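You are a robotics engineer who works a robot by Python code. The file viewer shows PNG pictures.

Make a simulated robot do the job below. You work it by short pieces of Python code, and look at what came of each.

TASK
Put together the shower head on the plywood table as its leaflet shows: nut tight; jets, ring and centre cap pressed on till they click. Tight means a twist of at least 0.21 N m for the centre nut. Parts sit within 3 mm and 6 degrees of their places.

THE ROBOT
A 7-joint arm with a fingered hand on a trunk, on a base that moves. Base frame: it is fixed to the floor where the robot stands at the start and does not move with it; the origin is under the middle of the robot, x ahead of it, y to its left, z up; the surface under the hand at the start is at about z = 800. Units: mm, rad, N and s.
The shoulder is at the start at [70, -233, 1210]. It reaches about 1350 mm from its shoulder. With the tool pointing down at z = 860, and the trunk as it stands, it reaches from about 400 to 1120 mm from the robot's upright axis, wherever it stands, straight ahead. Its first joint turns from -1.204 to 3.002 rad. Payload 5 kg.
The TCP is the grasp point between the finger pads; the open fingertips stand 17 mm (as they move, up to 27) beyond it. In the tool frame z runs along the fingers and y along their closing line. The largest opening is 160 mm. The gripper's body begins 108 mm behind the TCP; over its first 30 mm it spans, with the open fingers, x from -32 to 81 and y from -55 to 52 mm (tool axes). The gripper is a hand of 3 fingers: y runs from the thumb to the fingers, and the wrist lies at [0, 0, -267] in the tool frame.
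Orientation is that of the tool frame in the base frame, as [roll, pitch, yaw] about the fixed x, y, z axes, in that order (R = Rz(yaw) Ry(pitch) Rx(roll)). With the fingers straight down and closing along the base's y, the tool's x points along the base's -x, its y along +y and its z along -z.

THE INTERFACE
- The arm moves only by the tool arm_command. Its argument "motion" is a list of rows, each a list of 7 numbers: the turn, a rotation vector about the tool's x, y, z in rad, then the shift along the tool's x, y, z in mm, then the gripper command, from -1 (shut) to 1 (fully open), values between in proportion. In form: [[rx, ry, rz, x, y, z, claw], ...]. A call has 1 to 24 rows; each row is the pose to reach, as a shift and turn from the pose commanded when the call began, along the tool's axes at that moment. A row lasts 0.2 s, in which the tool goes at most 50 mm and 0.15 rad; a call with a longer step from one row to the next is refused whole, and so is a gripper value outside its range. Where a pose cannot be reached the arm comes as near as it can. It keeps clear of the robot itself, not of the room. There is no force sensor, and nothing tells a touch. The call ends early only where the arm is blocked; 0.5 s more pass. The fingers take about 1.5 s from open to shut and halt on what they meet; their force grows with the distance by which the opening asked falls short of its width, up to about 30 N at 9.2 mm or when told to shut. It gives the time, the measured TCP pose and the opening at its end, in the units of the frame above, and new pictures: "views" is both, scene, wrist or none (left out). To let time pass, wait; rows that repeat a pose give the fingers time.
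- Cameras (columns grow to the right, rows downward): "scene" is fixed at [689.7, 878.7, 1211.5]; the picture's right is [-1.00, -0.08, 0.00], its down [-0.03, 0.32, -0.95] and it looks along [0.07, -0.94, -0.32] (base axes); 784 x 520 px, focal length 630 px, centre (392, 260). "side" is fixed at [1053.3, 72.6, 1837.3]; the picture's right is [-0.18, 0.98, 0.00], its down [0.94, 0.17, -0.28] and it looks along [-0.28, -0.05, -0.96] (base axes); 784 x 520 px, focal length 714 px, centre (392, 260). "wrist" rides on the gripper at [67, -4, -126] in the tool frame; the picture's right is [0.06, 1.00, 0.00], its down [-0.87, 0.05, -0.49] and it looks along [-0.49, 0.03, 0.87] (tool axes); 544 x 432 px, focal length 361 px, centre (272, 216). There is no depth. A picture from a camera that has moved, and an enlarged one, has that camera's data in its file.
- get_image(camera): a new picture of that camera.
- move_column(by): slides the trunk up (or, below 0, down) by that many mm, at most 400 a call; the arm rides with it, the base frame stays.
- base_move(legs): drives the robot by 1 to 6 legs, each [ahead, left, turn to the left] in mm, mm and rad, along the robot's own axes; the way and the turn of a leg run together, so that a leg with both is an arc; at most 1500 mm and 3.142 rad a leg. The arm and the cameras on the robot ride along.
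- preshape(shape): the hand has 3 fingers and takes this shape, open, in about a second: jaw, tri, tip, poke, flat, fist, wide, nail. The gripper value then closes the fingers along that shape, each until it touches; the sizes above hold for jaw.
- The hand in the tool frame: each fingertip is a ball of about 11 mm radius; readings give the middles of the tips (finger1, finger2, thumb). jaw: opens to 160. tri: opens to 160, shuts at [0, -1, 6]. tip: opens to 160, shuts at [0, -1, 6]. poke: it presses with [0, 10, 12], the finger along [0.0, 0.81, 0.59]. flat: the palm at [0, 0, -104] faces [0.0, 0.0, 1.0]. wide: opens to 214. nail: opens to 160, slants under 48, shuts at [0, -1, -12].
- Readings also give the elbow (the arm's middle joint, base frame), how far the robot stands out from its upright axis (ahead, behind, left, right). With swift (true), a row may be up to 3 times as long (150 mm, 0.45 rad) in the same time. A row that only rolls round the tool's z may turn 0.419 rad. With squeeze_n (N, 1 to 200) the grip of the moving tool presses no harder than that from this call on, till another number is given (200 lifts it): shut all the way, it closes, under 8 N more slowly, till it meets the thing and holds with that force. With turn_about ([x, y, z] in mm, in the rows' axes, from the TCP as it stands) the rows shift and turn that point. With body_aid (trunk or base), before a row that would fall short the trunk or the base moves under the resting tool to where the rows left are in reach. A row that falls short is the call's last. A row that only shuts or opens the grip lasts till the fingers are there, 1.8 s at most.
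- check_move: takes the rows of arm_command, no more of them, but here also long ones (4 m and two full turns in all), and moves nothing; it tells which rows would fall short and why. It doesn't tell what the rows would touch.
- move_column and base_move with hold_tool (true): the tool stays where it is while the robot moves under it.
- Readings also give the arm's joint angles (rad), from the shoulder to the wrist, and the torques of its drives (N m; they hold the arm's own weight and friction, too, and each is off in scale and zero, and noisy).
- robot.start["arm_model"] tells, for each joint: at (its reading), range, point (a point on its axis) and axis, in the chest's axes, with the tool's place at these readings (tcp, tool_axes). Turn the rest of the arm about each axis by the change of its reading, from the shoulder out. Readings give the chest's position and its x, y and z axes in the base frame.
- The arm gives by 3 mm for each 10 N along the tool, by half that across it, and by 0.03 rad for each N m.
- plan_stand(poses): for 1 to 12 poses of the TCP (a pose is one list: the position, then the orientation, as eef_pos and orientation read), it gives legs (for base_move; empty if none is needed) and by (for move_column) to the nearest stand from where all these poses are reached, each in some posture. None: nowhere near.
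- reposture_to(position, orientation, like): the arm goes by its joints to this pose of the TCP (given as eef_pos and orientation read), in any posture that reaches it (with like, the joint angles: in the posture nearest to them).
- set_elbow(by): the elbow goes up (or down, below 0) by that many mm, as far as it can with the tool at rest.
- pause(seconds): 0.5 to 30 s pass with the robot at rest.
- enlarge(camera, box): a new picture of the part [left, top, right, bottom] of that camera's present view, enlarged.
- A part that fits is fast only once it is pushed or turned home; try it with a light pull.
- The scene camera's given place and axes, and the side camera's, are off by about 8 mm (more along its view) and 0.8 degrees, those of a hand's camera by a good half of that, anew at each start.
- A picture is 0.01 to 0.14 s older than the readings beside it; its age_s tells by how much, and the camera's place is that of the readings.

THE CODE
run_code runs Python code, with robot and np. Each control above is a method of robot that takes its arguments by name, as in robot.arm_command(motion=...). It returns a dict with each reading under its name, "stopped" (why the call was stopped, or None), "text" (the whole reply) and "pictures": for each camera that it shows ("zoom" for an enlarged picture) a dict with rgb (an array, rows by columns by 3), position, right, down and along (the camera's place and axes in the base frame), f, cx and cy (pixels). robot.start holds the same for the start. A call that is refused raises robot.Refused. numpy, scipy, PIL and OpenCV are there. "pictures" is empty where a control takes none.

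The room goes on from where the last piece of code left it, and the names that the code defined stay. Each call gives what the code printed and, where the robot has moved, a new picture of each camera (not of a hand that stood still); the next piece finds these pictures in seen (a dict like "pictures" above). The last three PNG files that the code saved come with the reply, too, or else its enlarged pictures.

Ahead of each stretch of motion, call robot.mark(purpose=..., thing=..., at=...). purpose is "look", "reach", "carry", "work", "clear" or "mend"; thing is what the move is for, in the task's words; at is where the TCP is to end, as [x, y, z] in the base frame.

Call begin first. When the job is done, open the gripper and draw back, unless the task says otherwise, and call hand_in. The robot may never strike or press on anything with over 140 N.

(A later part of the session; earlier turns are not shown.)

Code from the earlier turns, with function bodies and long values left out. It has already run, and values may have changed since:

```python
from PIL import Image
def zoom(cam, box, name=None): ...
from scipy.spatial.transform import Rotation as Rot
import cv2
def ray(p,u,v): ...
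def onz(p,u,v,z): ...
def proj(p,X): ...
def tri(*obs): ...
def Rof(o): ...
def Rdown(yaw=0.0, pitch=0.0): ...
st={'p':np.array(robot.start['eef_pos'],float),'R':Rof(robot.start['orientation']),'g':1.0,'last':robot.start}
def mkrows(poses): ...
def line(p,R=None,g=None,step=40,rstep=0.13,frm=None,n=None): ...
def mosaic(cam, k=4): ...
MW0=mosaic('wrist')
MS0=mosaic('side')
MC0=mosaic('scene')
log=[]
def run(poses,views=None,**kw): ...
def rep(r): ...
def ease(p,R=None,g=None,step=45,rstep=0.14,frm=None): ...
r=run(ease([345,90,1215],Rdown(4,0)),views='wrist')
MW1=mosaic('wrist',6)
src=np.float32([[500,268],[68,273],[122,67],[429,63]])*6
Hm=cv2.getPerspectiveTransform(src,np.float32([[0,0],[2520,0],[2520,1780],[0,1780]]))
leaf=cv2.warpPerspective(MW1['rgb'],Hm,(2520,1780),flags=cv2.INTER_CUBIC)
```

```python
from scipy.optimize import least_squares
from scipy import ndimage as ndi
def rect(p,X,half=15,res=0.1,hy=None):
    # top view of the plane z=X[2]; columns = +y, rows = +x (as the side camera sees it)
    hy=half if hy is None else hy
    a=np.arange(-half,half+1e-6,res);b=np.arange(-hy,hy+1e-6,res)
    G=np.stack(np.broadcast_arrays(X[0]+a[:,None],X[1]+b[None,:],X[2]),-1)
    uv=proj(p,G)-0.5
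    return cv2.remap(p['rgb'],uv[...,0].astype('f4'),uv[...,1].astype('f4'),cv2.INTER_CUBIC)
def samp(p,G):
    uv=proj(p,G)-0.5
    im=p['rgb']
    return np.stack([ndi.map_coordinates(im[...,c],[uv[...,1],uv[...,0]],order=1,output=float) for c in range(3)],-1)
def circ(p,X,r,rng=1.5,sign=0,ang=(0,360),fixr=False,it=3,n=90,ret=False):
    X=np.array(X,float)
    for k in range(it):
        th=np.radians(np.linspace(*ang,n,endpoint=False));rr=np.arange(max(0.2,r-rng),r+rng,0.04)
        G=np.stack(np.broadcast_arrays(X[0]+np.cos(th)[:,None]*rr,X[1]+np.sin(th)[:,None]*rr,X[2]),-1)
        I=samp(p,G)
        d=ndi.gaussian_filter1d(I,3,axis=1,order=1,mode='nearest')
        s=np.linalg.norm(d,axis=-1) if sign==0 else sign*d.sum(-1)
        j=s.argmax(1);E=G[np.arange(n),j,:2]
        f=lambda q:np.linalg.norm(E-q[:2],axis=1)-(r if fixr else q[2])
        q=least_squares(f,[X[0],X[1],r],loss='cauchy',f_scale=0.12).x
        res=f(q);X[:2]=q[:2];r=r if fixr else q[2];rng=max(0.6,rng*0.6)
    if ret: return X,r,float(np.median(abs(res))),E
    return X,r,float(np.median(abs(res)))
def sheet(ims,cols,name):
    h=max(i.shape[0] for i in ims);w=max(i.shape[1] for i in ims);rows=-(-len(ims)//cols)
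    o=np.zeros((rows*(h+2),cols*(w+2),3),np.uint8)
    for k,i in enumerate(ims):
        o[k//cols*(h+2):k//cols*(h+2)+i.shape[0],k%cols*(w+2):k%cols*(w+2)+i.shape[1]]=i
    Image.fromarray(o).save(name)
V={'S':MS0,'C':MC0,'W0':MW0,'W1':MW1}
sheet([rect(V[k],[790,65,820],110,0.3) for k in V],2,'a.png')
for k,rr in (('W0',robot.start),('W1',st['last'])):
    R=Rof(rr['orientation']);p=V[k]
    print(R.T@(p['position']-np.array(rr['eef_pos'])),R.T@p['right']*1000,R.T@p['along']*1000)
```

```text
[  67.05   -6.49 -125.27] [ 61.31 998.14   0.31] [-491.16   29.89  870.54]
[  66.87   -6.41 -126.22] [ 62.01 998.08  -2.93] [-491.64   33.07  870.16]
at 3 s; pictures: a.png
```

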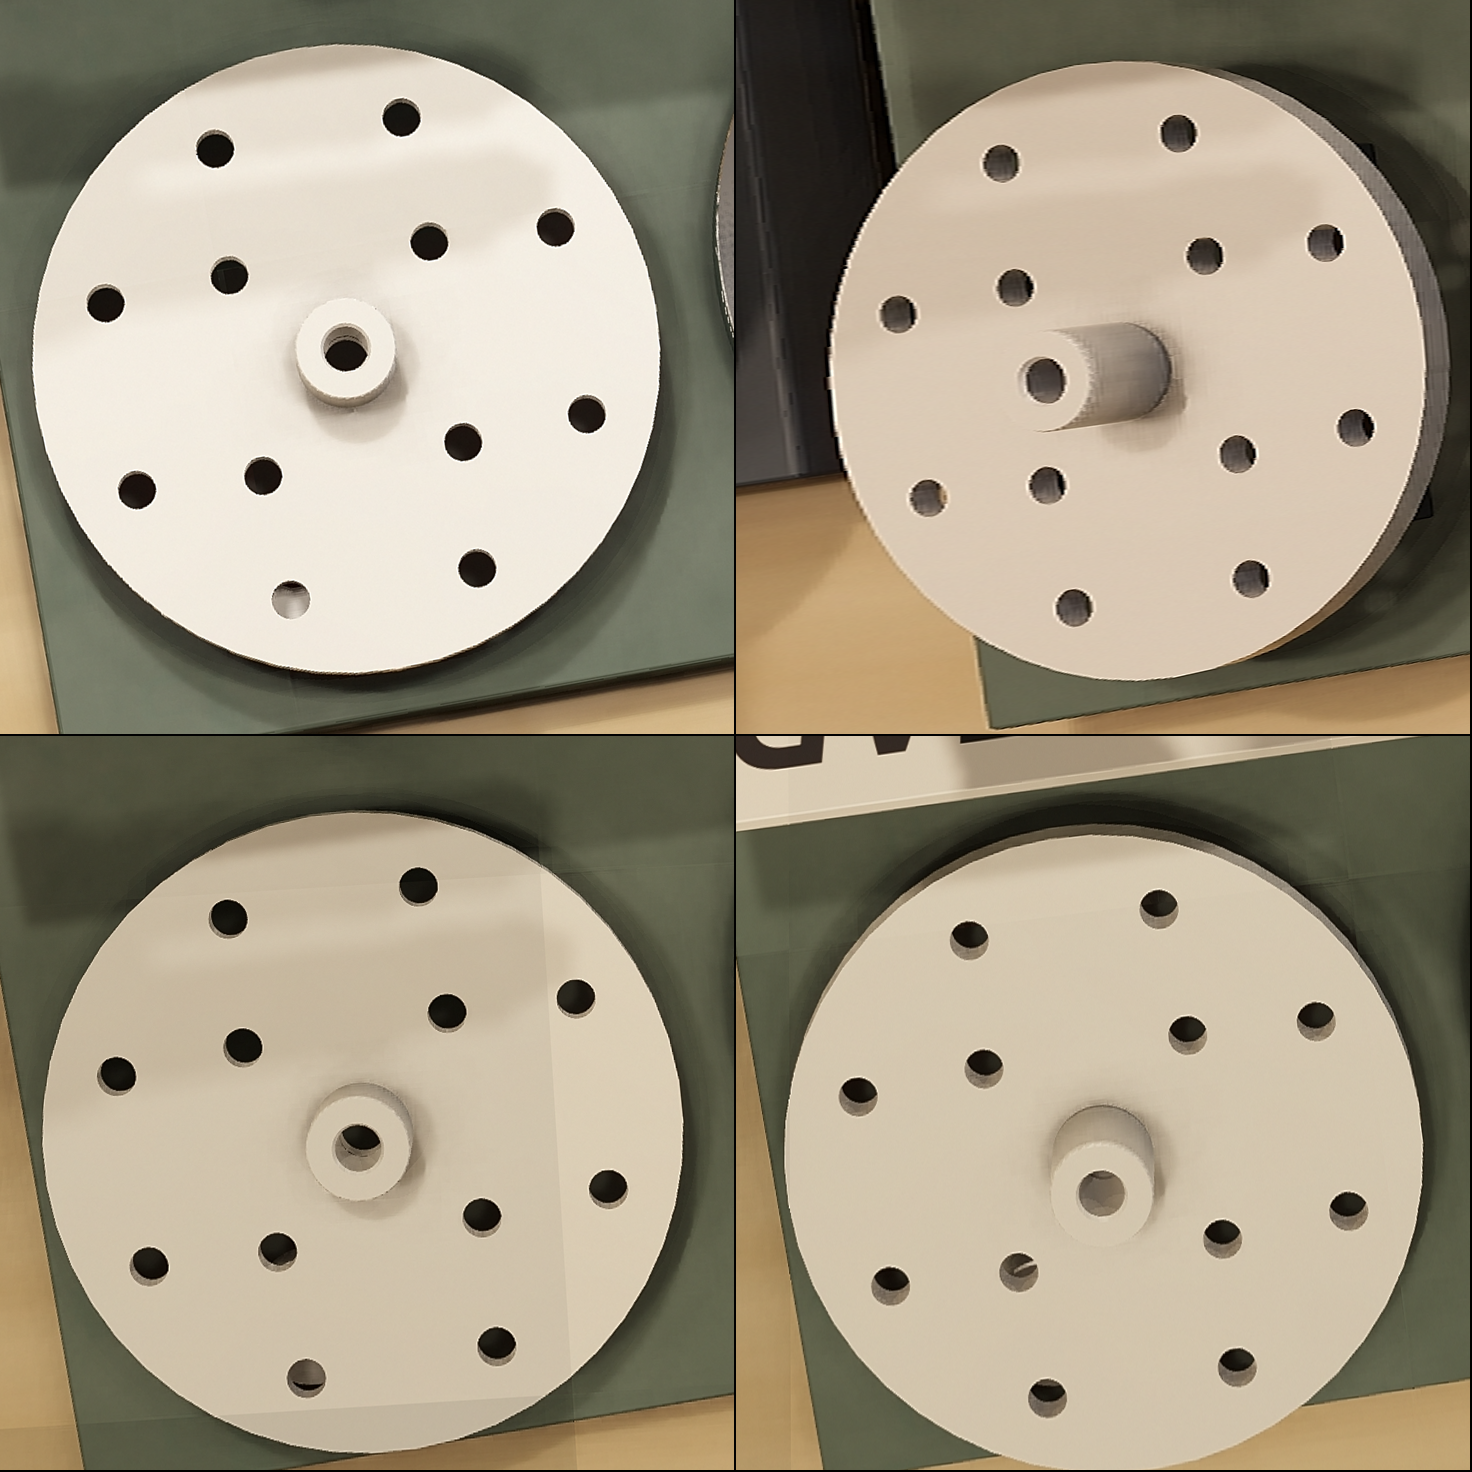

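```python
def circ(p,X,r,rng=1.5,sign=0,ang=(0,360),fixr=False,it=3,n=90,ret=False,mode='max',frac=0.3):
    X=np.array(X,float)
    for k in range(it):
        th=np.radians(np.linspace(*ang,n,endpoint=False));rr=np.arange(max(0.2,r-rng),r+rng,0.04)
        G=np.stack(np.broadcast_arrays(X[0]+np.cos(th)[:,None]*rr,X[1]+np.sin(th)[:,None]*rr,X[2]),-1)
        I=samp(p,G)
        d=ndi.gaussian_filter1d(I,3,axis=1,order=1,mode='nearest')
        s=np.linalg.norm(d,axis=-1) if sign==0 else sign*d.sum(-1)
        j=s.argmax(1)
        if mode!='max':
            for i in range(n):
                pk=[m for m in range(1,len(rr)-1) if s[i,m]>=s[i,m-1] and s[i,m]>s[i,m+1] and s[i,m]>frac*s[i].max()]
                if pk: j[i]=pk[-1] if mode=='outer' else pk[0]
        E=G[np.arange(n),j,:2]
        f=lambda q:np.linalg.norm(E-q[:2],axis=1)-(r if fixr else q[2])
        q=least_squares(f,[X[0],X[1],r],loss='cauchy',f_scale=0.12).x
        res=f(q);X[:2]=q[:2];r=r if fixr else q[2];rng=max(0.6,rng*0.6)
    if ret: return X,r,float(np.median(abs(res))),E
    return X,r,float(np.median(abs(res)))
OBS={}
hp={'S':[(215,149),(401,117),(555,227),(587,414),(477,568),(291,599),(137,490),(106,302),(229,275),(429,241),(463,442),(263,475)],
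'C':[(1002,163),(1178,133),(1326,243),(1356,427),(1251,579),(1074,608),(928,498),(898,314),(1015,287),(1205,256),(1238,454),(1047,485)],
'W0':[(228,918),(418,886),(576,998),(608,1188),(497,1346),(306,1378),(149,1266),(117,1076),(243,1047),(447,1012),(482,1217),(278,1252)],
'W1':[(969,940),(1159,909),(1316,1021),(1348,1211),(1237,1366),(1048,1398),(890,1286),(858,1097),(984,1068),(1188,1035),(1222,1239),(1019,1272)]}
for k,l in hp.items():
    out=[]
    for i,(u,v) in enumerate(l):
        X=[790-110+(v%736)*0.3,65-110+(u%736)*0.3,820]
        X,r_,e=circ(V[k],X,5.6,1.2,sign=1,mode='outer',frac=0.25)
        OBS[(k,'h%d'%i)]=proj(V[k],X);out.append((round(r_,2),round(e,2)))
    print(k,out)
jS=[(793,134),(820,234),(1058,157),(1059,290),(1210,276),(1371,222),(1509,163),(1528,225),(1637,228),(1659,166),(1809,167),(1819,283)]
jC=[(923,367),(829,382),(964,477),(814,483),(864,555),(974,640),(1101,725),(1021,741),(1058,820),(1162,836),(1234,963),(1046,974)]
J0=[tri((MS0,a[0]+640,a[1]+520),(MC0,b[0]+1000,b[1]+880))[0] for a,b in zip(jS,jC)]
print(np.array(J0))
Image.fromarray(MW0['rgb'][:900,:2000]).save('a.png')
sheet([rect(V[k],X,18,0.2) for k in ('S','C','W0') for X in J0],12,'b.png')
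```

```text
S [(np.float64(5.71), 0.04), (np.float64(5.71), 0.04), (np.float64(5.7), 0.04), (np.float64(5.71), 0.06), (np.float64(5.7), 0.04), (np.float64(5.74), 0.04), (np.float64(5.7), 0.04), (np.float64(5.71), 0.04), (np.float64(5.69), 0.04), (np.float64(5.72), 0.04), (np.float64(5.69), 0.04), (np.float64(5.7), 0.04)]
C [(np.float64(5.53), 0.09), (np.float64(5.58), 0.08), (np.float64(5.56), 0.09), (np.float64(5.59), 0.08), (np.float64(5.55), 0.08), (np.float64(5.55), 0.08), (np.float64(5.52), 0.08), (np.float64(5.56), 0.08), (np.float64(5.53), 0.11), (np.float64(5.54), 0.1), (np.float64(5.53), 0.1), (np.float64(5.54), 0.09)]
W0 [(np.float64(5.83), 0.04), (np.float64(5.84), 0.04), (np.float64(5.84), 0.04), (np.float64(5.84), 0.04), (np.float64(5.83), 0.04), (np.float64(5.83), 0.04), (np.float64(5.82), 0.04), (np.float64(5.83), 0.06), (np.float64(5.84), 0.04), (np.float64(5.83), 0.04), (np.float64(5.84), 0.04), (np.float64(5.83), 0.04)]
W1 [(np.float64(5.81), 0.04), (np.float64(5.83), 0.04), (np.float64(5.81), 0.04), (np.float64(5.81), 0.04), (np.float64(5.79), 0.05), (np.float64(5.81), 0.05), (np.float64(5.79), 0.04), (np.float64(5.8), 0.04), (np.float64(5.79), 0.04), (np.float64(5.8), 0.04), (np.float64(5.81), 0.04), (np.float64(5.83), 0.04)]
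[[617.15 -59.7  808.47]
 [655.56 -41.53 808.25]
 [608.53  43.57 810.12]
 [662.73  53.16 810.19]
 [646.92 109.12 811.19]
 [614.46 166.63 812.75]
 [580.93 215.71 813.62]
 [605.22 226.13 813.44]
 [599.03 267.37 814.05]
 [571.61 272.87 813.96]
 [562.02 329.71 815.07]
 [609.52 337.99 815.22]]
at 3 s; pictures: a.png
```

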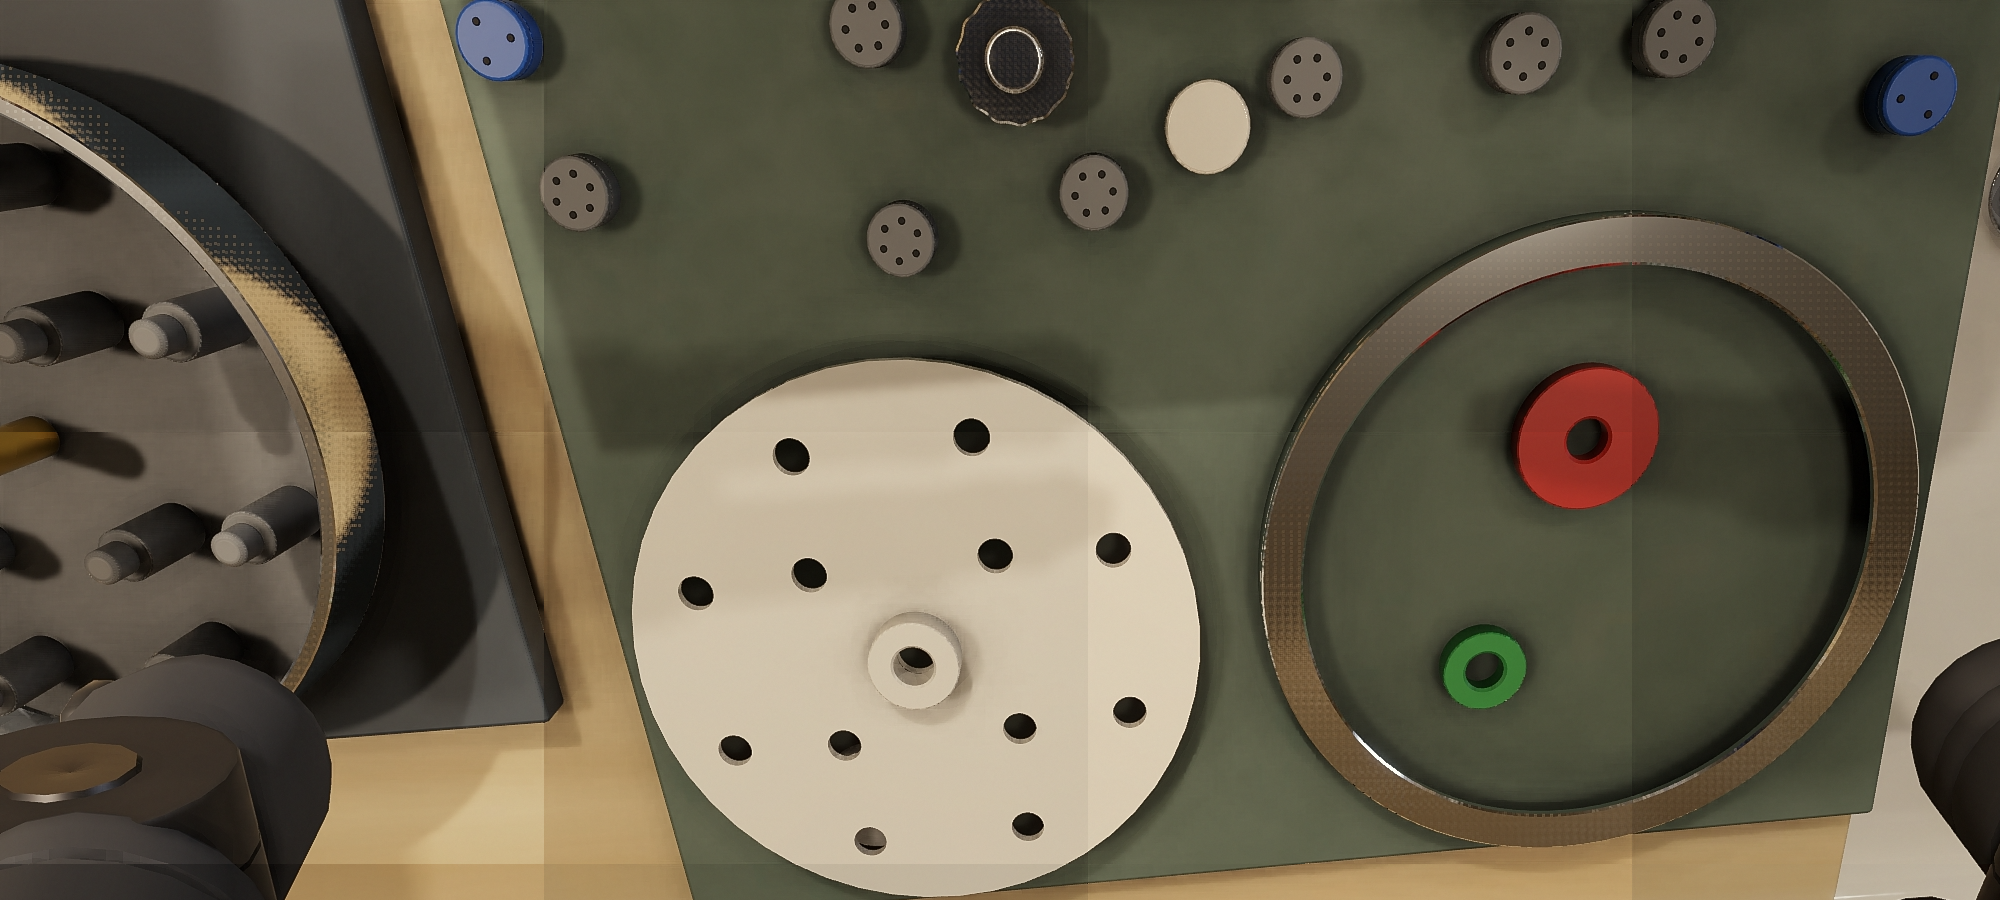

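```python
JN=[3,6,6,6,6,6,6,6,6,3,3,3]
def jetfit(p,X,n,half=13,search=4,rd=None):
    res=0.1
    im=rect(p,X,half,res).astype(float).sum(-1)
    L=np.log(im+20);D=ndi.gaussian_filter(L,16)-ndi.gaussian_filter(L,6)
    best=None;c=half/res
    g=np.arange(-search,search+.01,0.4)/res
    for R_ in ([rd] if rd else (5.4,5.8,6.2,6.6)):
        for ph in np.arange(0,2*np.pi/n,0.08):
            a=ph+np.arange(n)*2*np.pi/n
            xx=c+g[:,None,None]+R_/res*np.cos(a);yy=c+g[None,:,None]+R_/res*np.sin(a)
            xx,yy=np.broadcast_arrays(xx,yy)
            v=ndi.map_coordinates(D,[xx,yy],order=1);s=v.min(-1)+0.3*v.mean(-1)
            i,j=np.unravel_index(s.argmax(),s.shape)
            if best is None or s[i,j]>best[0]: best=(s[i,j],g[i],g[j],R_/res,ph)
    from scipy.optimize import minimize
    def f(q):
        a=q[3]/50+np.arange(n)*2*np.pi/n
        return -ndi.map_coordinates(D,[c+q[0]+q[2]*np.cos(a),c+q[1]+q[2]*np.sin(a)],order=1).mean()
    q0=np.array([best[1],best[2],best[3],best[4]*50])
    o=minimize(f,q0,method='Nelder-Mead',options=dict(initial_simplex=q0+np.vstack([np.zeros(4),2*np.eye(4)]),xatol=0.02))
    q=o.x
    return np.array([X[0]+q[0]*res,X[1]+q[1]*res,X[2]]),q[2]*res,-o.fun
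jW={0:(491,40),1:(574,194),2:(865,27),3:(900,241),4:(1094,192),5:(1306,78),7:(1525,53),8:(1680,33),11:(1920,96)}
for i in range(12):
    o=[]
    for k,uv in (('S',(jS[i][0]+640,jS[i][1]+520)),('C',(jC[i][0]+1000,jC[i][1]+880)),('W0',jW.get(i))):
        if uv is None: continue
        X,r_,s=jetfit(V[k],onz(V[k],*uv,815),JN[i],search=2.4)
        OBS[(k,'j%d'%i)]=proj(V[k],X);o.append((k,round(float(r_),2),round(float(s),2),(OBS[(k,'j%d'%i)]-uv).round(1).tolist()))
    print(i,o)
man={'red':(20,{'S':(1606+640,501+520),'C':(659+1000,821+880),'W0':(1589,437),'W1':(345*6,291*6)}),
'green':(14,{'S':(1535+640,696+520),'C':(387+1000,774+880),'W0':(1485,669),'W1':(327*6,321*6)})}
ims=[]
for nm,(r0,d) in man.items():
    for k,uv in d.items():
        ims.append(rect(V[k],onz(V[k],*uv,814),30,0.2))
ims+= [rect(V[k],onz(V[k],*uv,884),30,0.2) for k,uv in (('S',(329+640,268+520)),('C',(663+1000,77+880)))]
sheet(ims,4,'a.png')
```

```text
0 [('S', 5.5, 0.62, [-0.8, 2.1]), ('C', 5.38, 0.88, [0.8, -0.4]), ('W0', 5.62, 0.68, [0.9, 0.5])]
1 [('S', 5.48, 0.73, [-0.1, -0.8]), ('C', 5.23, 1.15, [0.6, -0.9]), ('W0', 5.6, 0.68, [-0.3, 0.7])]
2 [('S', 5.54, 0.74, [0.8, 0.7]), ('C', 5.33, 1.02, [0.5, -0.2]), ('W0', 5.48, 0.56, [0.7, 0.8])]
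3 [('S', 5.48, 0.74, [0.9, 0.4]), ('C', 5.28, 1.03, [0.7, -0.2]), ('W0', 5.61, 0.68, [0.6, 0.2])]
4 [('S', 5.51, 0.72, [1.0, -0.1]), ('C', 5.37, 0.99, [0.4, 0.1]), ('W0', 5.64, 0.68, [0.0, 1.8])]
5 [('S', 5.51, 0.73, [0.7, 0.1]), ('C', 5.4, 0.97, [0.3, 1.8]), ('W0', 5.64, 0.68, [1.0, 0.4])]
6 [('S', 5.52, 0.71, [0.7, -0.6]), ('C', 5.43, 0.91, [1.5, 1.9])]
7 [('S', 5.5, 0.72, [0.8, 0.0]), ('C', 5.41, 0.93, [0.5, 1.2]), ('W0', 5.63, 0.69, [0.7, 1.2])]
8 [('S', 5.5, 0.71, [1.1, -0.8]), ('C', 5.45, 0.89, [0.8, 1.5]), ('W0', 5.64, 0.69, [-0.3, 4.5])]
9 [('S', 5.48, 0.58, [1.1, -1.9]), ('C', 5.49, 0.71, [1.3, 1.1])]
10 [('S', 5.5, 0.57, [1.6, -1.4]), ('C', 5.44, 0.68, [0.6, 3.7])]
11 [('S', 5.47, 0.57, [0.9, -0.6]), ('C', 5.44, 0.71, [0.4, 2.8]), ('W0', 5.63, 0.62, [0.1, 0.7])]
at 3 s; pictures: a.png
```

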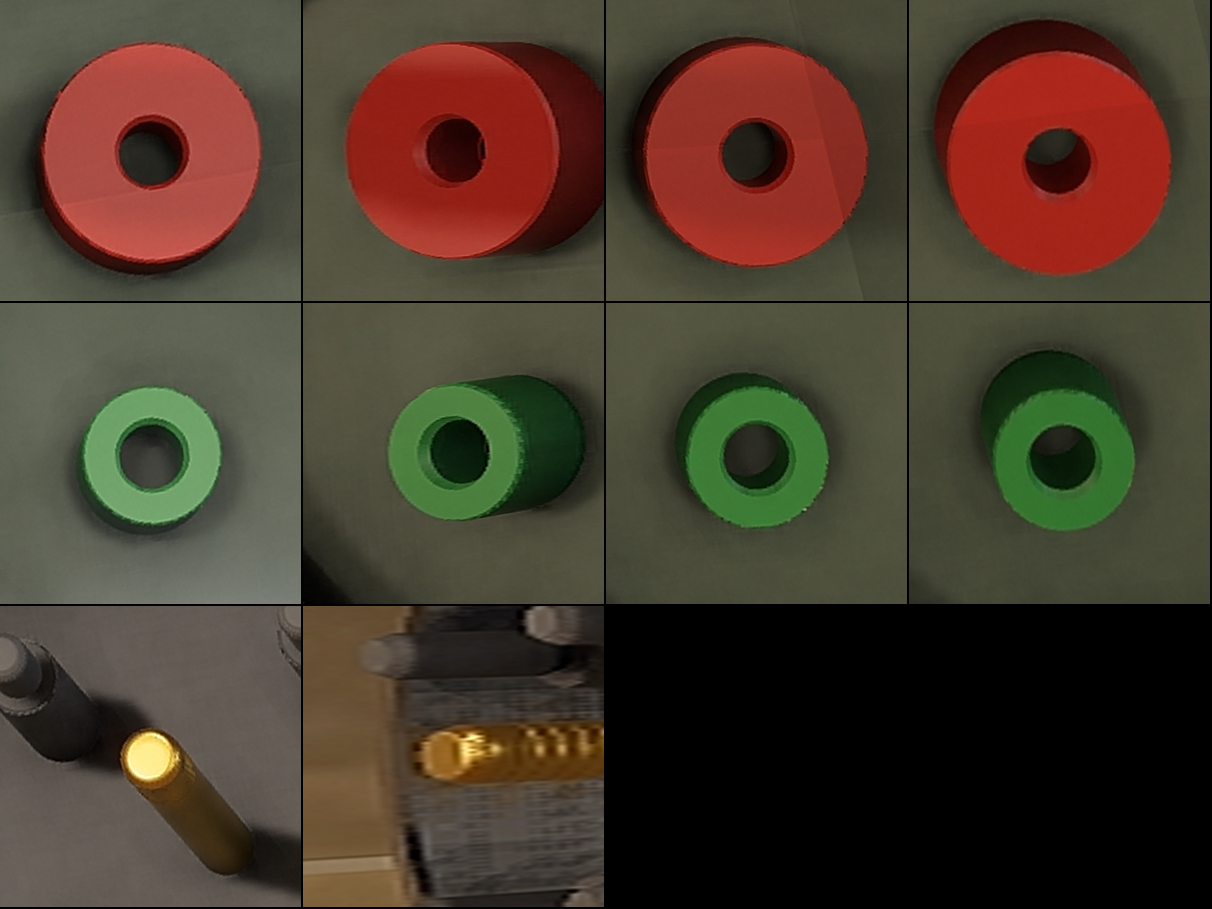

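```python
def region(cam,box,k=6):
    # high-resolution picture of a region, tiled from enlargements
    base=robot.get_image(camera=cam)['pictures'][cam]
    H,Wd=base['rgb'].shape[:2];tw,th=Wd/k,H/k
    l,t,r_,b=[int(round(x)) for x in box];l=max(l,0);t=max(t,0);r_=min(r_,Wd);b=min(b,H)
    nx=int(np.ceil((r_-l)/(tw-2)));ny=int(np.ceil((b-t)/(th-2)))
    ow,oh=(r_-l)*k,(b-t)*k
    out=np.zeros((oh,ow,3),np.uint8)
    d=dict(base);d['f']=base['f']*k;d['cx']=(base['cx']-l)*k;d['cy']=(base['cy']-t)*k
    for i in range(ny):
        for j in range(nx):
            x0,x1=j*ow//nx,(j+1)*ow//nx;y0,y1=i*oh//ny,(i+1)*oh//ny
            cx=np.clip(l+(x0+x1)/2/k,tw/2,Wd-tw/2);cy=np.clip(t+(y0+y1)/2/k,th/2,H-th/2)
            z=robot.enlarge(camera=cam,box=[float(cx-tw/2),float(cy-th/2),float(cx+tw/2),float(cy+th/2)])['pictures']['zoom']
            s=d['f']/z['f']
            M=np.array([[s,0,d['cx']-s*z['cx']+0.5*s-0.5],[0,s,d['cy']-s*z['cy']+0.5*s-0.5]])
            out[y0:y1,x0:x1]=cv2.warpAffine(z['rgb'],M,(ow,oh),flags=cv2.INTER_CUBIC,borderMode=cv2.BORDER_REPLICATE)[y0:y1,x0:x1]
    d['rgb']=out;d['cam']=cam
    return d
def bright(im,g=0.6): return (255*(im/255.)**g).astype(np.uint8)
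def show(im,name='a.png',s=1,g=1):
    im=im['rgb'] if isinstance(im,dict) else im
    if s!=1: im=cv2.resize(im,None,fx=s,fy=s,interpolation=cv2.INTER_CUBIC if s>1 else cv2.INTER_AREA)
    Image.fromarray(bright(im,g)).save(name)
HS=region('side',[170,135,325,282]);HC=region('scene',[352,228,480,308])
show(HS,'a.png',1,0.6);show(HC,'b.png',2,0.6)
for nm,(r0,d) in man.items():
    for k,uv in d.items():
        X=onz(V[k],*uv,814)
        X,r_,e=circ(V[k],X,{'red':21.6,'green':13.6}[nm],2.5,sign=-1,mode='inner',frac=0.5)
        X2,r2,e2=circ(V[k],X,7.3,1.2,sign=1,mode='outer',frac=0.4)
        print(nm,k,X,round(r_,2),round(e,2),X2,round(r2,2),round(e2,2))
        OBS[(k,nm)]=proj(V[k],X)
```

```text
red S [707.27 268.05 814.  ] 21.49 0.06 [707.28 268.05 814.  ] 7.46 0.04
red C [711.86 278.26 814.  ] 21.48 0.15 [712.03 277.64 814.  ] 7.35 0.08
red W0 [715.25 277.09 814.  ] 21.92 0.04 [715.28 277.06 814.  ] 7.63 0.04
red W1 [720.51 277.69 814.  ] 22.45 0.09 [720.92 277.9  814.  ] 7.57 0.08
green S [786.23 250.89 814.  ] 13.53 0.06 [786.24 250.86 814.  ] 7.46 0.04
green C [790.11 261.38 814.  ] 13.22 0.1 [790.14 261.27 814.  ] 7.29 0.04
green W0 [795.32 259.71 814.  ] 14.02 0.14 [795.64 259.7  814.  ] 7.61 0.04
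green W1 [800.45 260.51 814.  ] 14.12 0.11 [799.92 260.25 814.  ] 6.54 0.05
at 3 s; pictures: a.png, b.png
```

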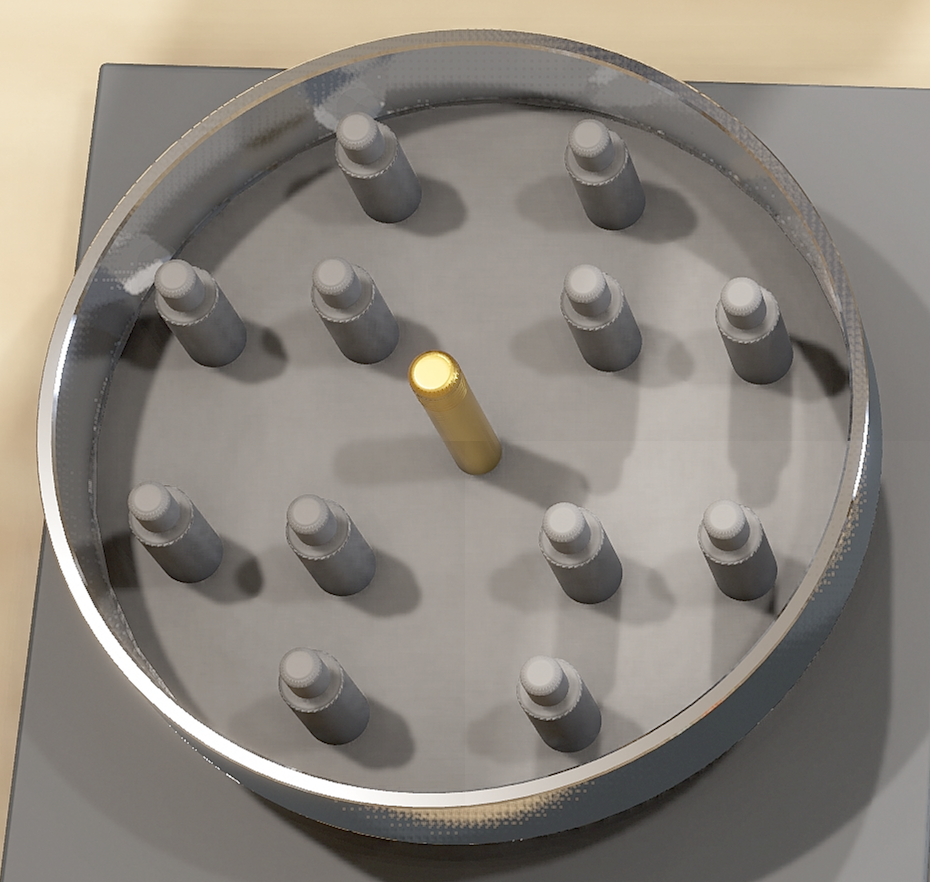

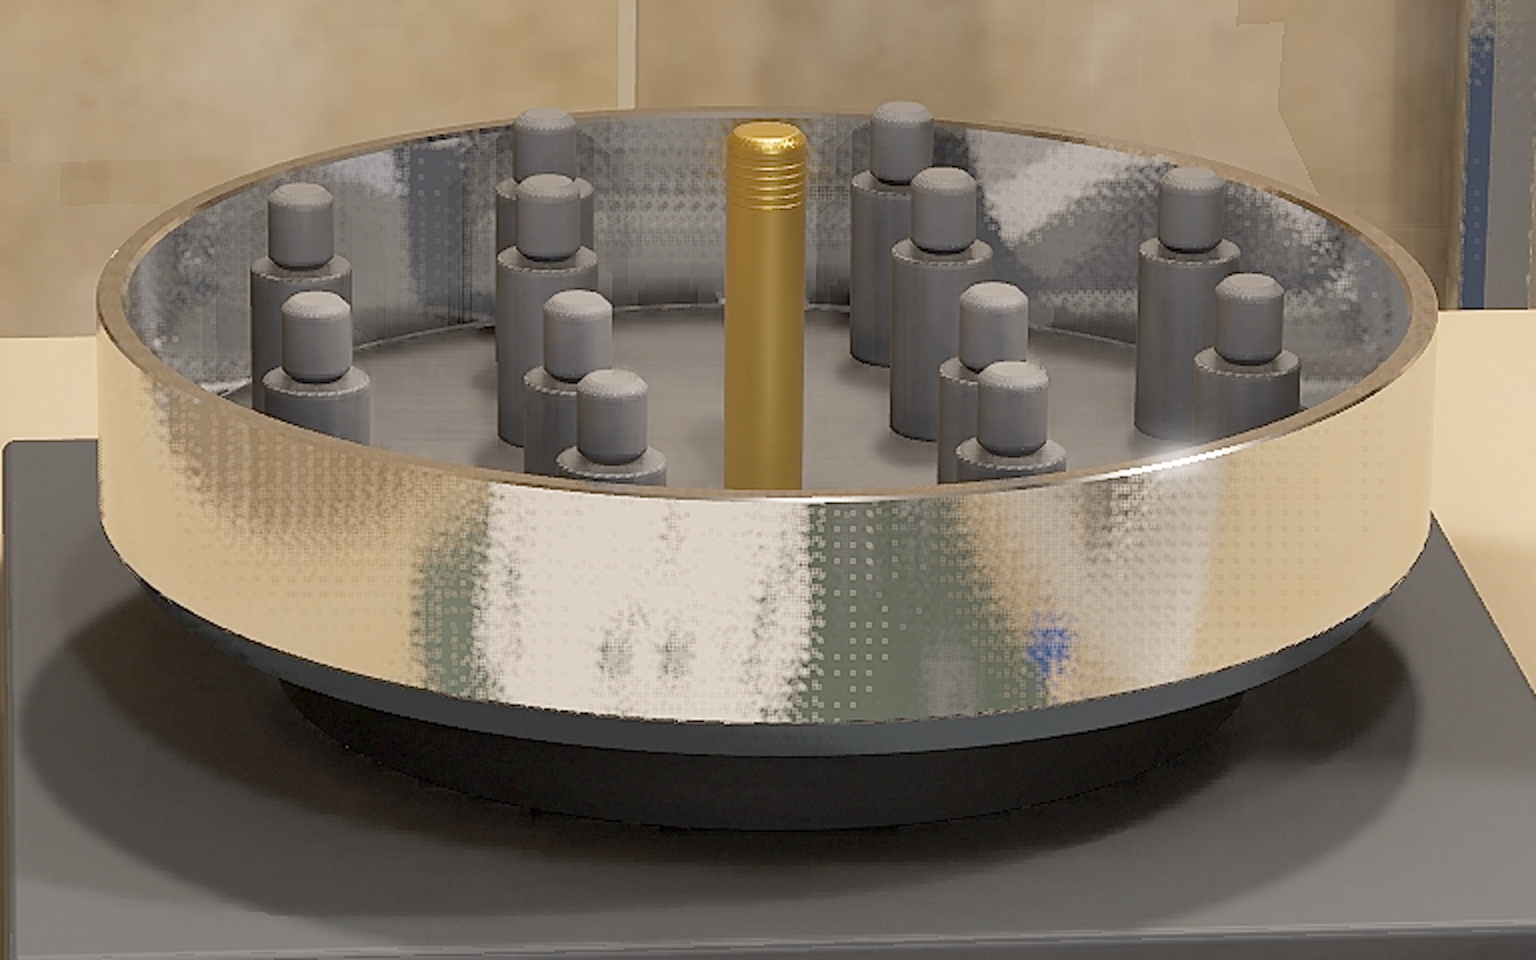

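```python
V['HS']=HS;V['HC']=HC
KIND={'S':'side','HS':'side','C':'scene','HC':'scene','W0':'wrist','W1':'wrist'}
pS=[(356,131),(588,136),(741,295),(723,518),(540,674),(299,665),(148,501),(173,277),(331,275),(585,282),(564,521),(306,512)]
pC=[(1191,177),(1249,283),(1013,372),(612,380),(316,301),(300,193),(544,118),(902,111),(943,177),(994,291),(578,300),(547,182)]
for i in range(12):
    OBS[('HS','p%d'%i)]=np.array(pS[i])+0.5;OBS[('HC','p%d'%i)]=np.array(pC[i])/2+0.25
OBS[('HS','stud')]=np.array([432.5,370.5]);OBS[('HC','stud')]=np.array([767,132])/2+.25
OBS[('W0','p2')]=np.array([147,339.]);OBS[('W0','p3')]=np.array([228,548.]);OBS[('W0','p10')]=np.array([103,567.])
OBS[('S','matA')]=np.array([730+640,893+520.]);OBS[('C','matA')]=np.array([188+1000,408+880.])
OBS[('S','matB')]=np.array([1938+640,906+520.]);OBS[('C','matB')]=np.array([78+1000,1160+880.]);OBS[('W0','matB')]=np.array([1872,811.])
OBS[('S','matC')]=np.array([1871+640,124+520.]);OBS[('C','matC')]=np.array([1368+1000,1084+880.])
SIG={k:1.0 for k in OBS}
for k in OBS:
    if k[1].startswith('mat'): SIG[k]=3
    if k[1].startswith('p'): SIG[k]=1.5
    if k[1].startswith('h'): SIG[k]=0.6
def camR(p): 
    M=np.stack([p['right'],p['down'],p['along']],1);U,_,Vt=np.linalg.svd(M);return U@Vt
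def corr(p,c):
    # c: shift (mm) and turn (mrad) in the camera's own axes
    R=camR(p);R2=R@Rot.from_rotvec(np.asarray(c[3:])/1000).as_matrix()
    d=dict(p);d['position']=np.array(p['position'])+R@c[:3];d['right'],d['down'],d['along']=R2.T
    return d
ANG=np.radians([202.5,157.5,112.5,67.5,22.5,-22.5,-67.5,-112.5,225,135,45,-45])
def pattern(c,a,ro,ri):
    rr=np.r_[[ro]*8,[ri]*4]
    return np.stack([c[0]+rr*np.cos(ANG+a/1000),c[1]+rr*np.sin(ANG+a/1000),np.full(12,c[2])],1)
PAR={'side':np.zeros(6),'scene':np.zeros(6),'wrist':np.zeros(6),'plate':np.array([795,65,825,160.]),'house':np.array([730,-200,875,130.]),'rad':np.array([74,43.]),'jz':np.array([818.]),'studz':np.array([888.]),'matz':np.array([803.])}
for i in range(12): PAR['j%d'%i]=J0[i][:2].copy()
PAR['red']=np.array([712,275,814.]);PAR['green']=np.array([792,258,814.])
for k,v in (('matA',(913,-24)),('matB',(838,407)),('matC',(533,357))): PAR[k]=np.array(v,float)
def points(P):
    d={}
    for i,x in enumerate(pattern(P['plate'][:3],P['plate'][3],*P['rad'])): d['h%d'%i]=x
    for i,x in enumerate(pattern(P['house'][:3],P['house'][3],*P['rad'])): d['p%d'%i]=x
    for k in P:
        if k.startswith('plate') and k!='plate':
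            for i,x in enumerate(pattern(P[k][:3],P[k][3],*P['rad'])): d['%s_%d'%(k,i)]=x
        elif k[0]=='j' and k!='jz': d[k]=np.r_[P[k],P['jz']]
        elif k.startswith('mat') and k!='matz': d[k]=np.r_[P[k],P['matz']]
        elif len(P[k])==3: d[k]=P[k]
    d['stud']=np.r_[P['house'][:2],P['studz']]
    return d
EXTRA=[]
def solve(verbose=True):
    for k in V:
        if KIND[k]=='wrist' and 'v_'+k not in PAR: PAR['v_'+k]=np.zeros(6)
    keys=list(PAR);sz=np.cumsum([0]+[len(PAR[k]) for k in keys])
    un=lambda x:{k:x[sz[i]:sz[i+1]] for i,k in enumerate(keys)}
    byv={}
    for (v,n) in OBS: byv.setdefault(v,[]).append(n)
    UV={v:np.array([OBS[(v,n)] for n in l]) for v,l in byv.items()};SG={v:np.array([SIG.get((v,n),1.) for n in l])[:,None] for v,l in byv.items()}
    def f(x,det=False):
        P=un(x);pts=points(P);res=[];D={}
        for v,l in byv.items():
            c=P[KIND[v]]+(P['v_'+v] if KIND[v]=='wrist' else 0)
            e=proj(corr(V[v],c),np.array([pts[n] for n in l]))-UV[v]
            D[v]=e;res.append((e/SG[v]).ravel())
            if KIND[v]=='wrist': res.append(P['v_'+v]/np.array([.3,.3,.3,1.,1.,1.]))
        for k in ('side','scene'): res.append(P[k]/np.array([6,6,10,10,10,10.]))
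        res.append(P['wrist']/np.array([3.5,3.5,5,6,6,6.]))
        for g in EXTRA: res.append(np.atleast_1d(g(P,pts)))
        return D if det else np.concatenate(res)
    o=least_squares(f,np.concatenate([PAR[k] for k in keys]),loss='soft_l1',f_scale=2,x_scale='jac')
    PAR.update(un(o.x));sd=un(np.sqrt(np.diag(np.linalg.pinv(o.jac.T@o.jac))))
    if verbose:
        for v,e in f(o.x,True).items():
            m=np.linalg.norm(e,axis=1);print(v,'rms %.2f'%np.sqrt((m**2).mean()),'worst',byv[v][m.argmax()],e[m.argmax()],PAR.get('v_'+v,''))
        for k in ('side','scene','wrist','plate','house','rad','jz','studz','matz','red','green'): print(k,PAR[k],'+-',sd[k])
    return sd
def cal(p,kind=None):
    kind=kind or p['cam'];return corr(p,PAR[kind])
def calv(k): return corr(V[k],PAR[KIND[k]]+(PAR.get('v_'+k,0) if KIND[k]=='wrist' else 0))
sd=solve()
```

```text
S rms 0.28 worst matB [0.63 0.59] 
C rms 0.30 worst matB [ 0.7  -0.52] 
W0 rms 0.49 worst p3 [0.53 1.64] [-0.03 -0.01 -0.01  0.18 -0.21 -0.11]
W1 rms 0.13 worst green [-0.23  0.27] [ 0.02  0.01  0.02 -0.19  0.05  0.07]
HS rms 1.17 worst p0 [-0.53 -1.83] 
HC rms 0.67 worst p11 [0.33 1.19] 
side [ 1.76  0.28 -8.09 -4.15 -1.22 -0.12] +- [3.26 3.61 3.81 2.48 1.79 2.24]
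scene [ 1.47  1.66 -1.42 18.68 -4.68 -0.01] +- [3.47 3.51 3.78 0.78 2.27 1.3 ]
wrist [-1.12  0.14  1.08 -0.24 -6.14 -1.58] +- [2.94 2.85 3.54 1.36 1.64 2.07]
plate [795.18  60.47 831.19 167.34] +- [2.92 2.98 3.6  2.28]
house [ 735.97 -198.31  887.38  145.64] +- [2.95 2.97 3.59 2.71]
rad [73.8 42.9] +- [0.17 0.11]
jz [826.2] +- [3.61]
studz [903.87] +- [3.59]
matz [812.31] +- [3.65]
red [714.31 269.37 821.94] +- [2.94 3.08 3.61]
green [792.97 252.31 822.07] +- [2.95 3.08 3.61]
at 3 s; pictures: none, as the robot has not moved
```

```python
def ball(im,p,X,r=11,col=(0,255,0),off=(0,0)):
    o=np.array(p['position']);d=X-o;L=np.linalg.norm(d);d/=L
    a=np.cross(d,[0.3,0.5,0.8]);a/=np.linalg.norm(a);b=np.cross(d,a)
    th=np.linspace(0,2*np.pi,60);k=r*np.sqrt(1-(r/L)**2)
    uv=proj(p,X-d*r*r/L+k*(np.cos(th)[:,None]*a+np.sin(th)[:,None]*b))-0.5-off
    cv2.polylines(im,[np.round(uv*16).astype(np.int32)],True,col,1,cv2.LINE_AA,4)
def tips(r): return np.array(r['eef_pos'])+np.array(r['fingertips'])@Rof(r['orientation']).T
ims=[]
for k in ('S','C','W0'):
    p=calv(k);im=bright(p['rgb'],0.5).copy()
    for X in tips(robot.start): ball(im,p,X)
    for X in tips(robot.start)[[0,2]] if k!='C' else tips(robot.start)[[0]]:
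        u,v=proj(p,X).astype(int);h=200 if k!='W0' else 260
        ims.append(im[max(v-h,0):v+h,max(u-h,0):u+h])
sheet(ims,3,'a.png')
```

```text
at 3 s; pictures: a.png
```

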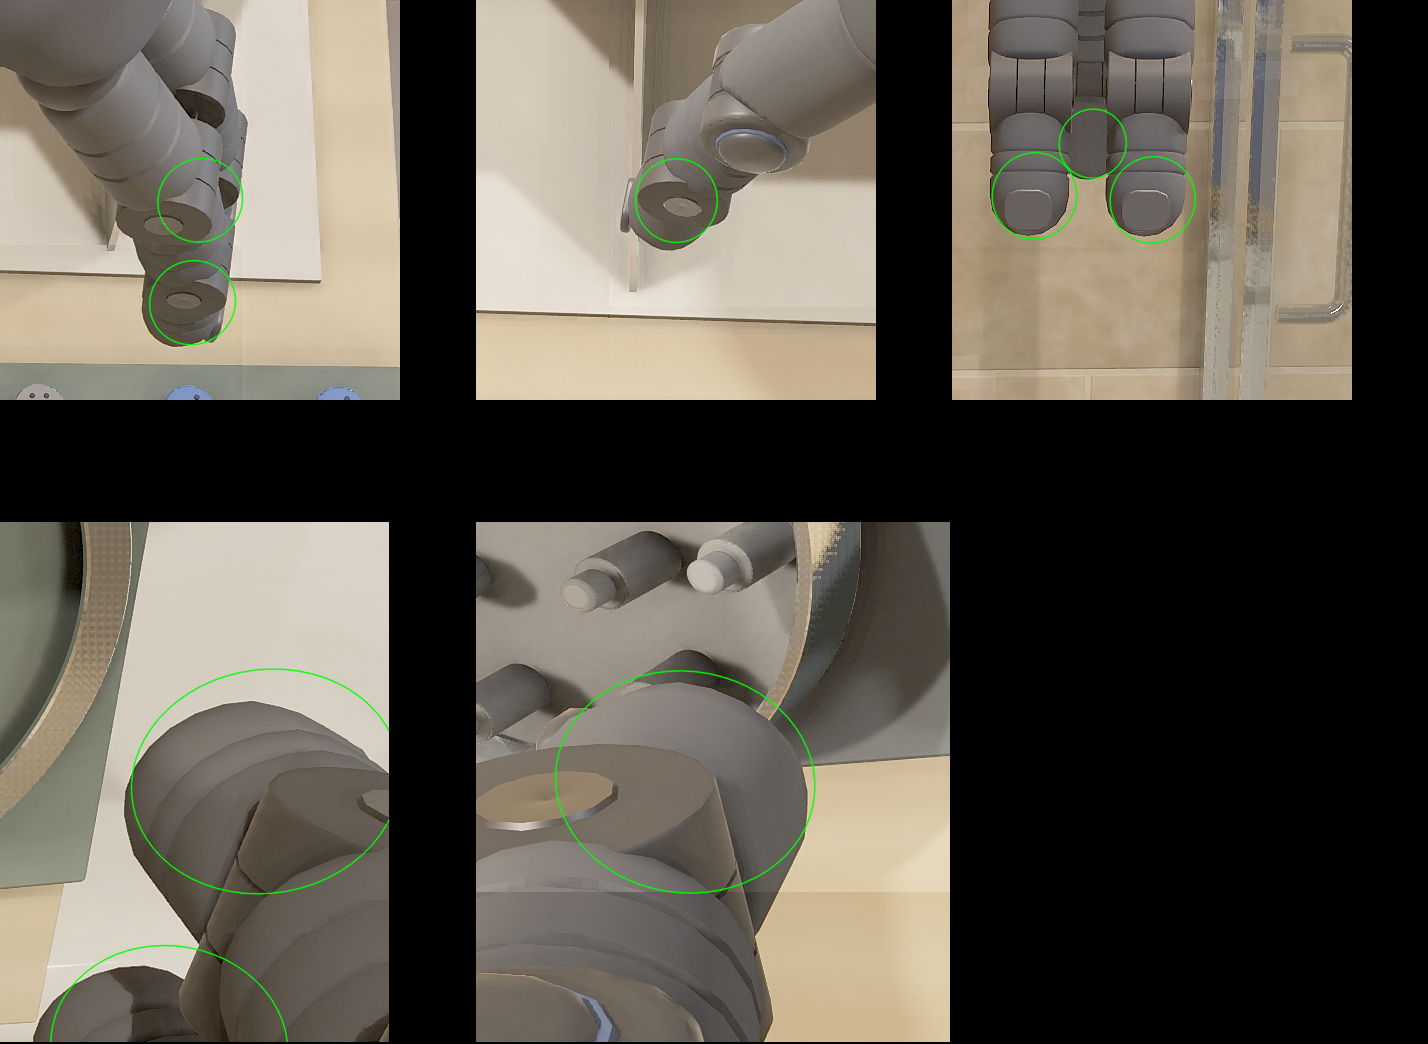

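```python
T0=tips(robot.start)
FIX={}
_points=points
def points(P):
    d=_points(P);d.update(FIX);return d
def addtip(view,name,X,duv,sig):
    FIX[name]=X;OBS[(view,name)]=proj(calv(view),X)+duv;SIG[(view,name)]=sig
addtip('C','t0f1',T0[0],(-6,-4),4);addtip('C','t0f2',T0[1],(-5,0),4)
addtip('S','t0f2',T0[1],(-11,4),5);addtip('S','t0th',T0[2],(-9,10),5)
sd=solve()
NC=region('scene',[440,325,520,400]);NS=region('side',[405,155,520,215])
RC=region('scene',[275,370,480,500]);RS=region('side',[485,205,645,358])
show(NC,'a.png',2,0.7);show(NS,'b.png',2,0.7);show(RC,'c.png',1,0.7)
```

```text
S rms 1.03 worst t0th [ 0.05 -5.12] 
C rms 0.64 worst t0f1 [-0.36  2.82] 
W0 rms 0.49 worst p3 [0.42 1.62] [-0.04 -0.02 -0.01  0.2  -0.33 -0.07]
W1 rms 0.14 worst green [-0.21  0.26] [ 0.04  0.01  0.01 -0.21  0.17  0.04]
HS rms 1.17 worst p0 [-0.51 -1.86] 
HC rms 0.66 worst p11 [0.35 1.18] 
side [ 4.07 -1.55 -8.12 -4.8  -1.16  0.22] +- [1.75 2.14 1.93 2.2  1.8  2.2 ]
scene [ 2.56  2.62 -3.84 18.76 -4.25  0.05] +- [1.73 0.99 2.04 0.78 2.21 1.29]
wrist [ 1.15 -1.18  0.32 -0.21 -6.12 -1.25] +- [1.22 1.1  0.88 1.35 1.61 2.03]
plate [793.55  62.59 830.98 167.  ] +- [0.82 1.08 1.05 2.23]
house [ 734.2  -196.3   887.21  145.19] +- [1.12 1.27 1.03 2.66]
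rad [73.83 42.92] +- [0.17 0.11]
jz [826.] +- [1.07]
studz [903.71] +- [1.04]
matz [812.1] +- [1.22]
red [712.73 271.62 821.73] +- [0.79 1.14 1.09]
green [791.42 254.53 821.87] +- [0.81 1.15 1.1 ]
at 3 s; pictures: a.png, b.png, c.png
```

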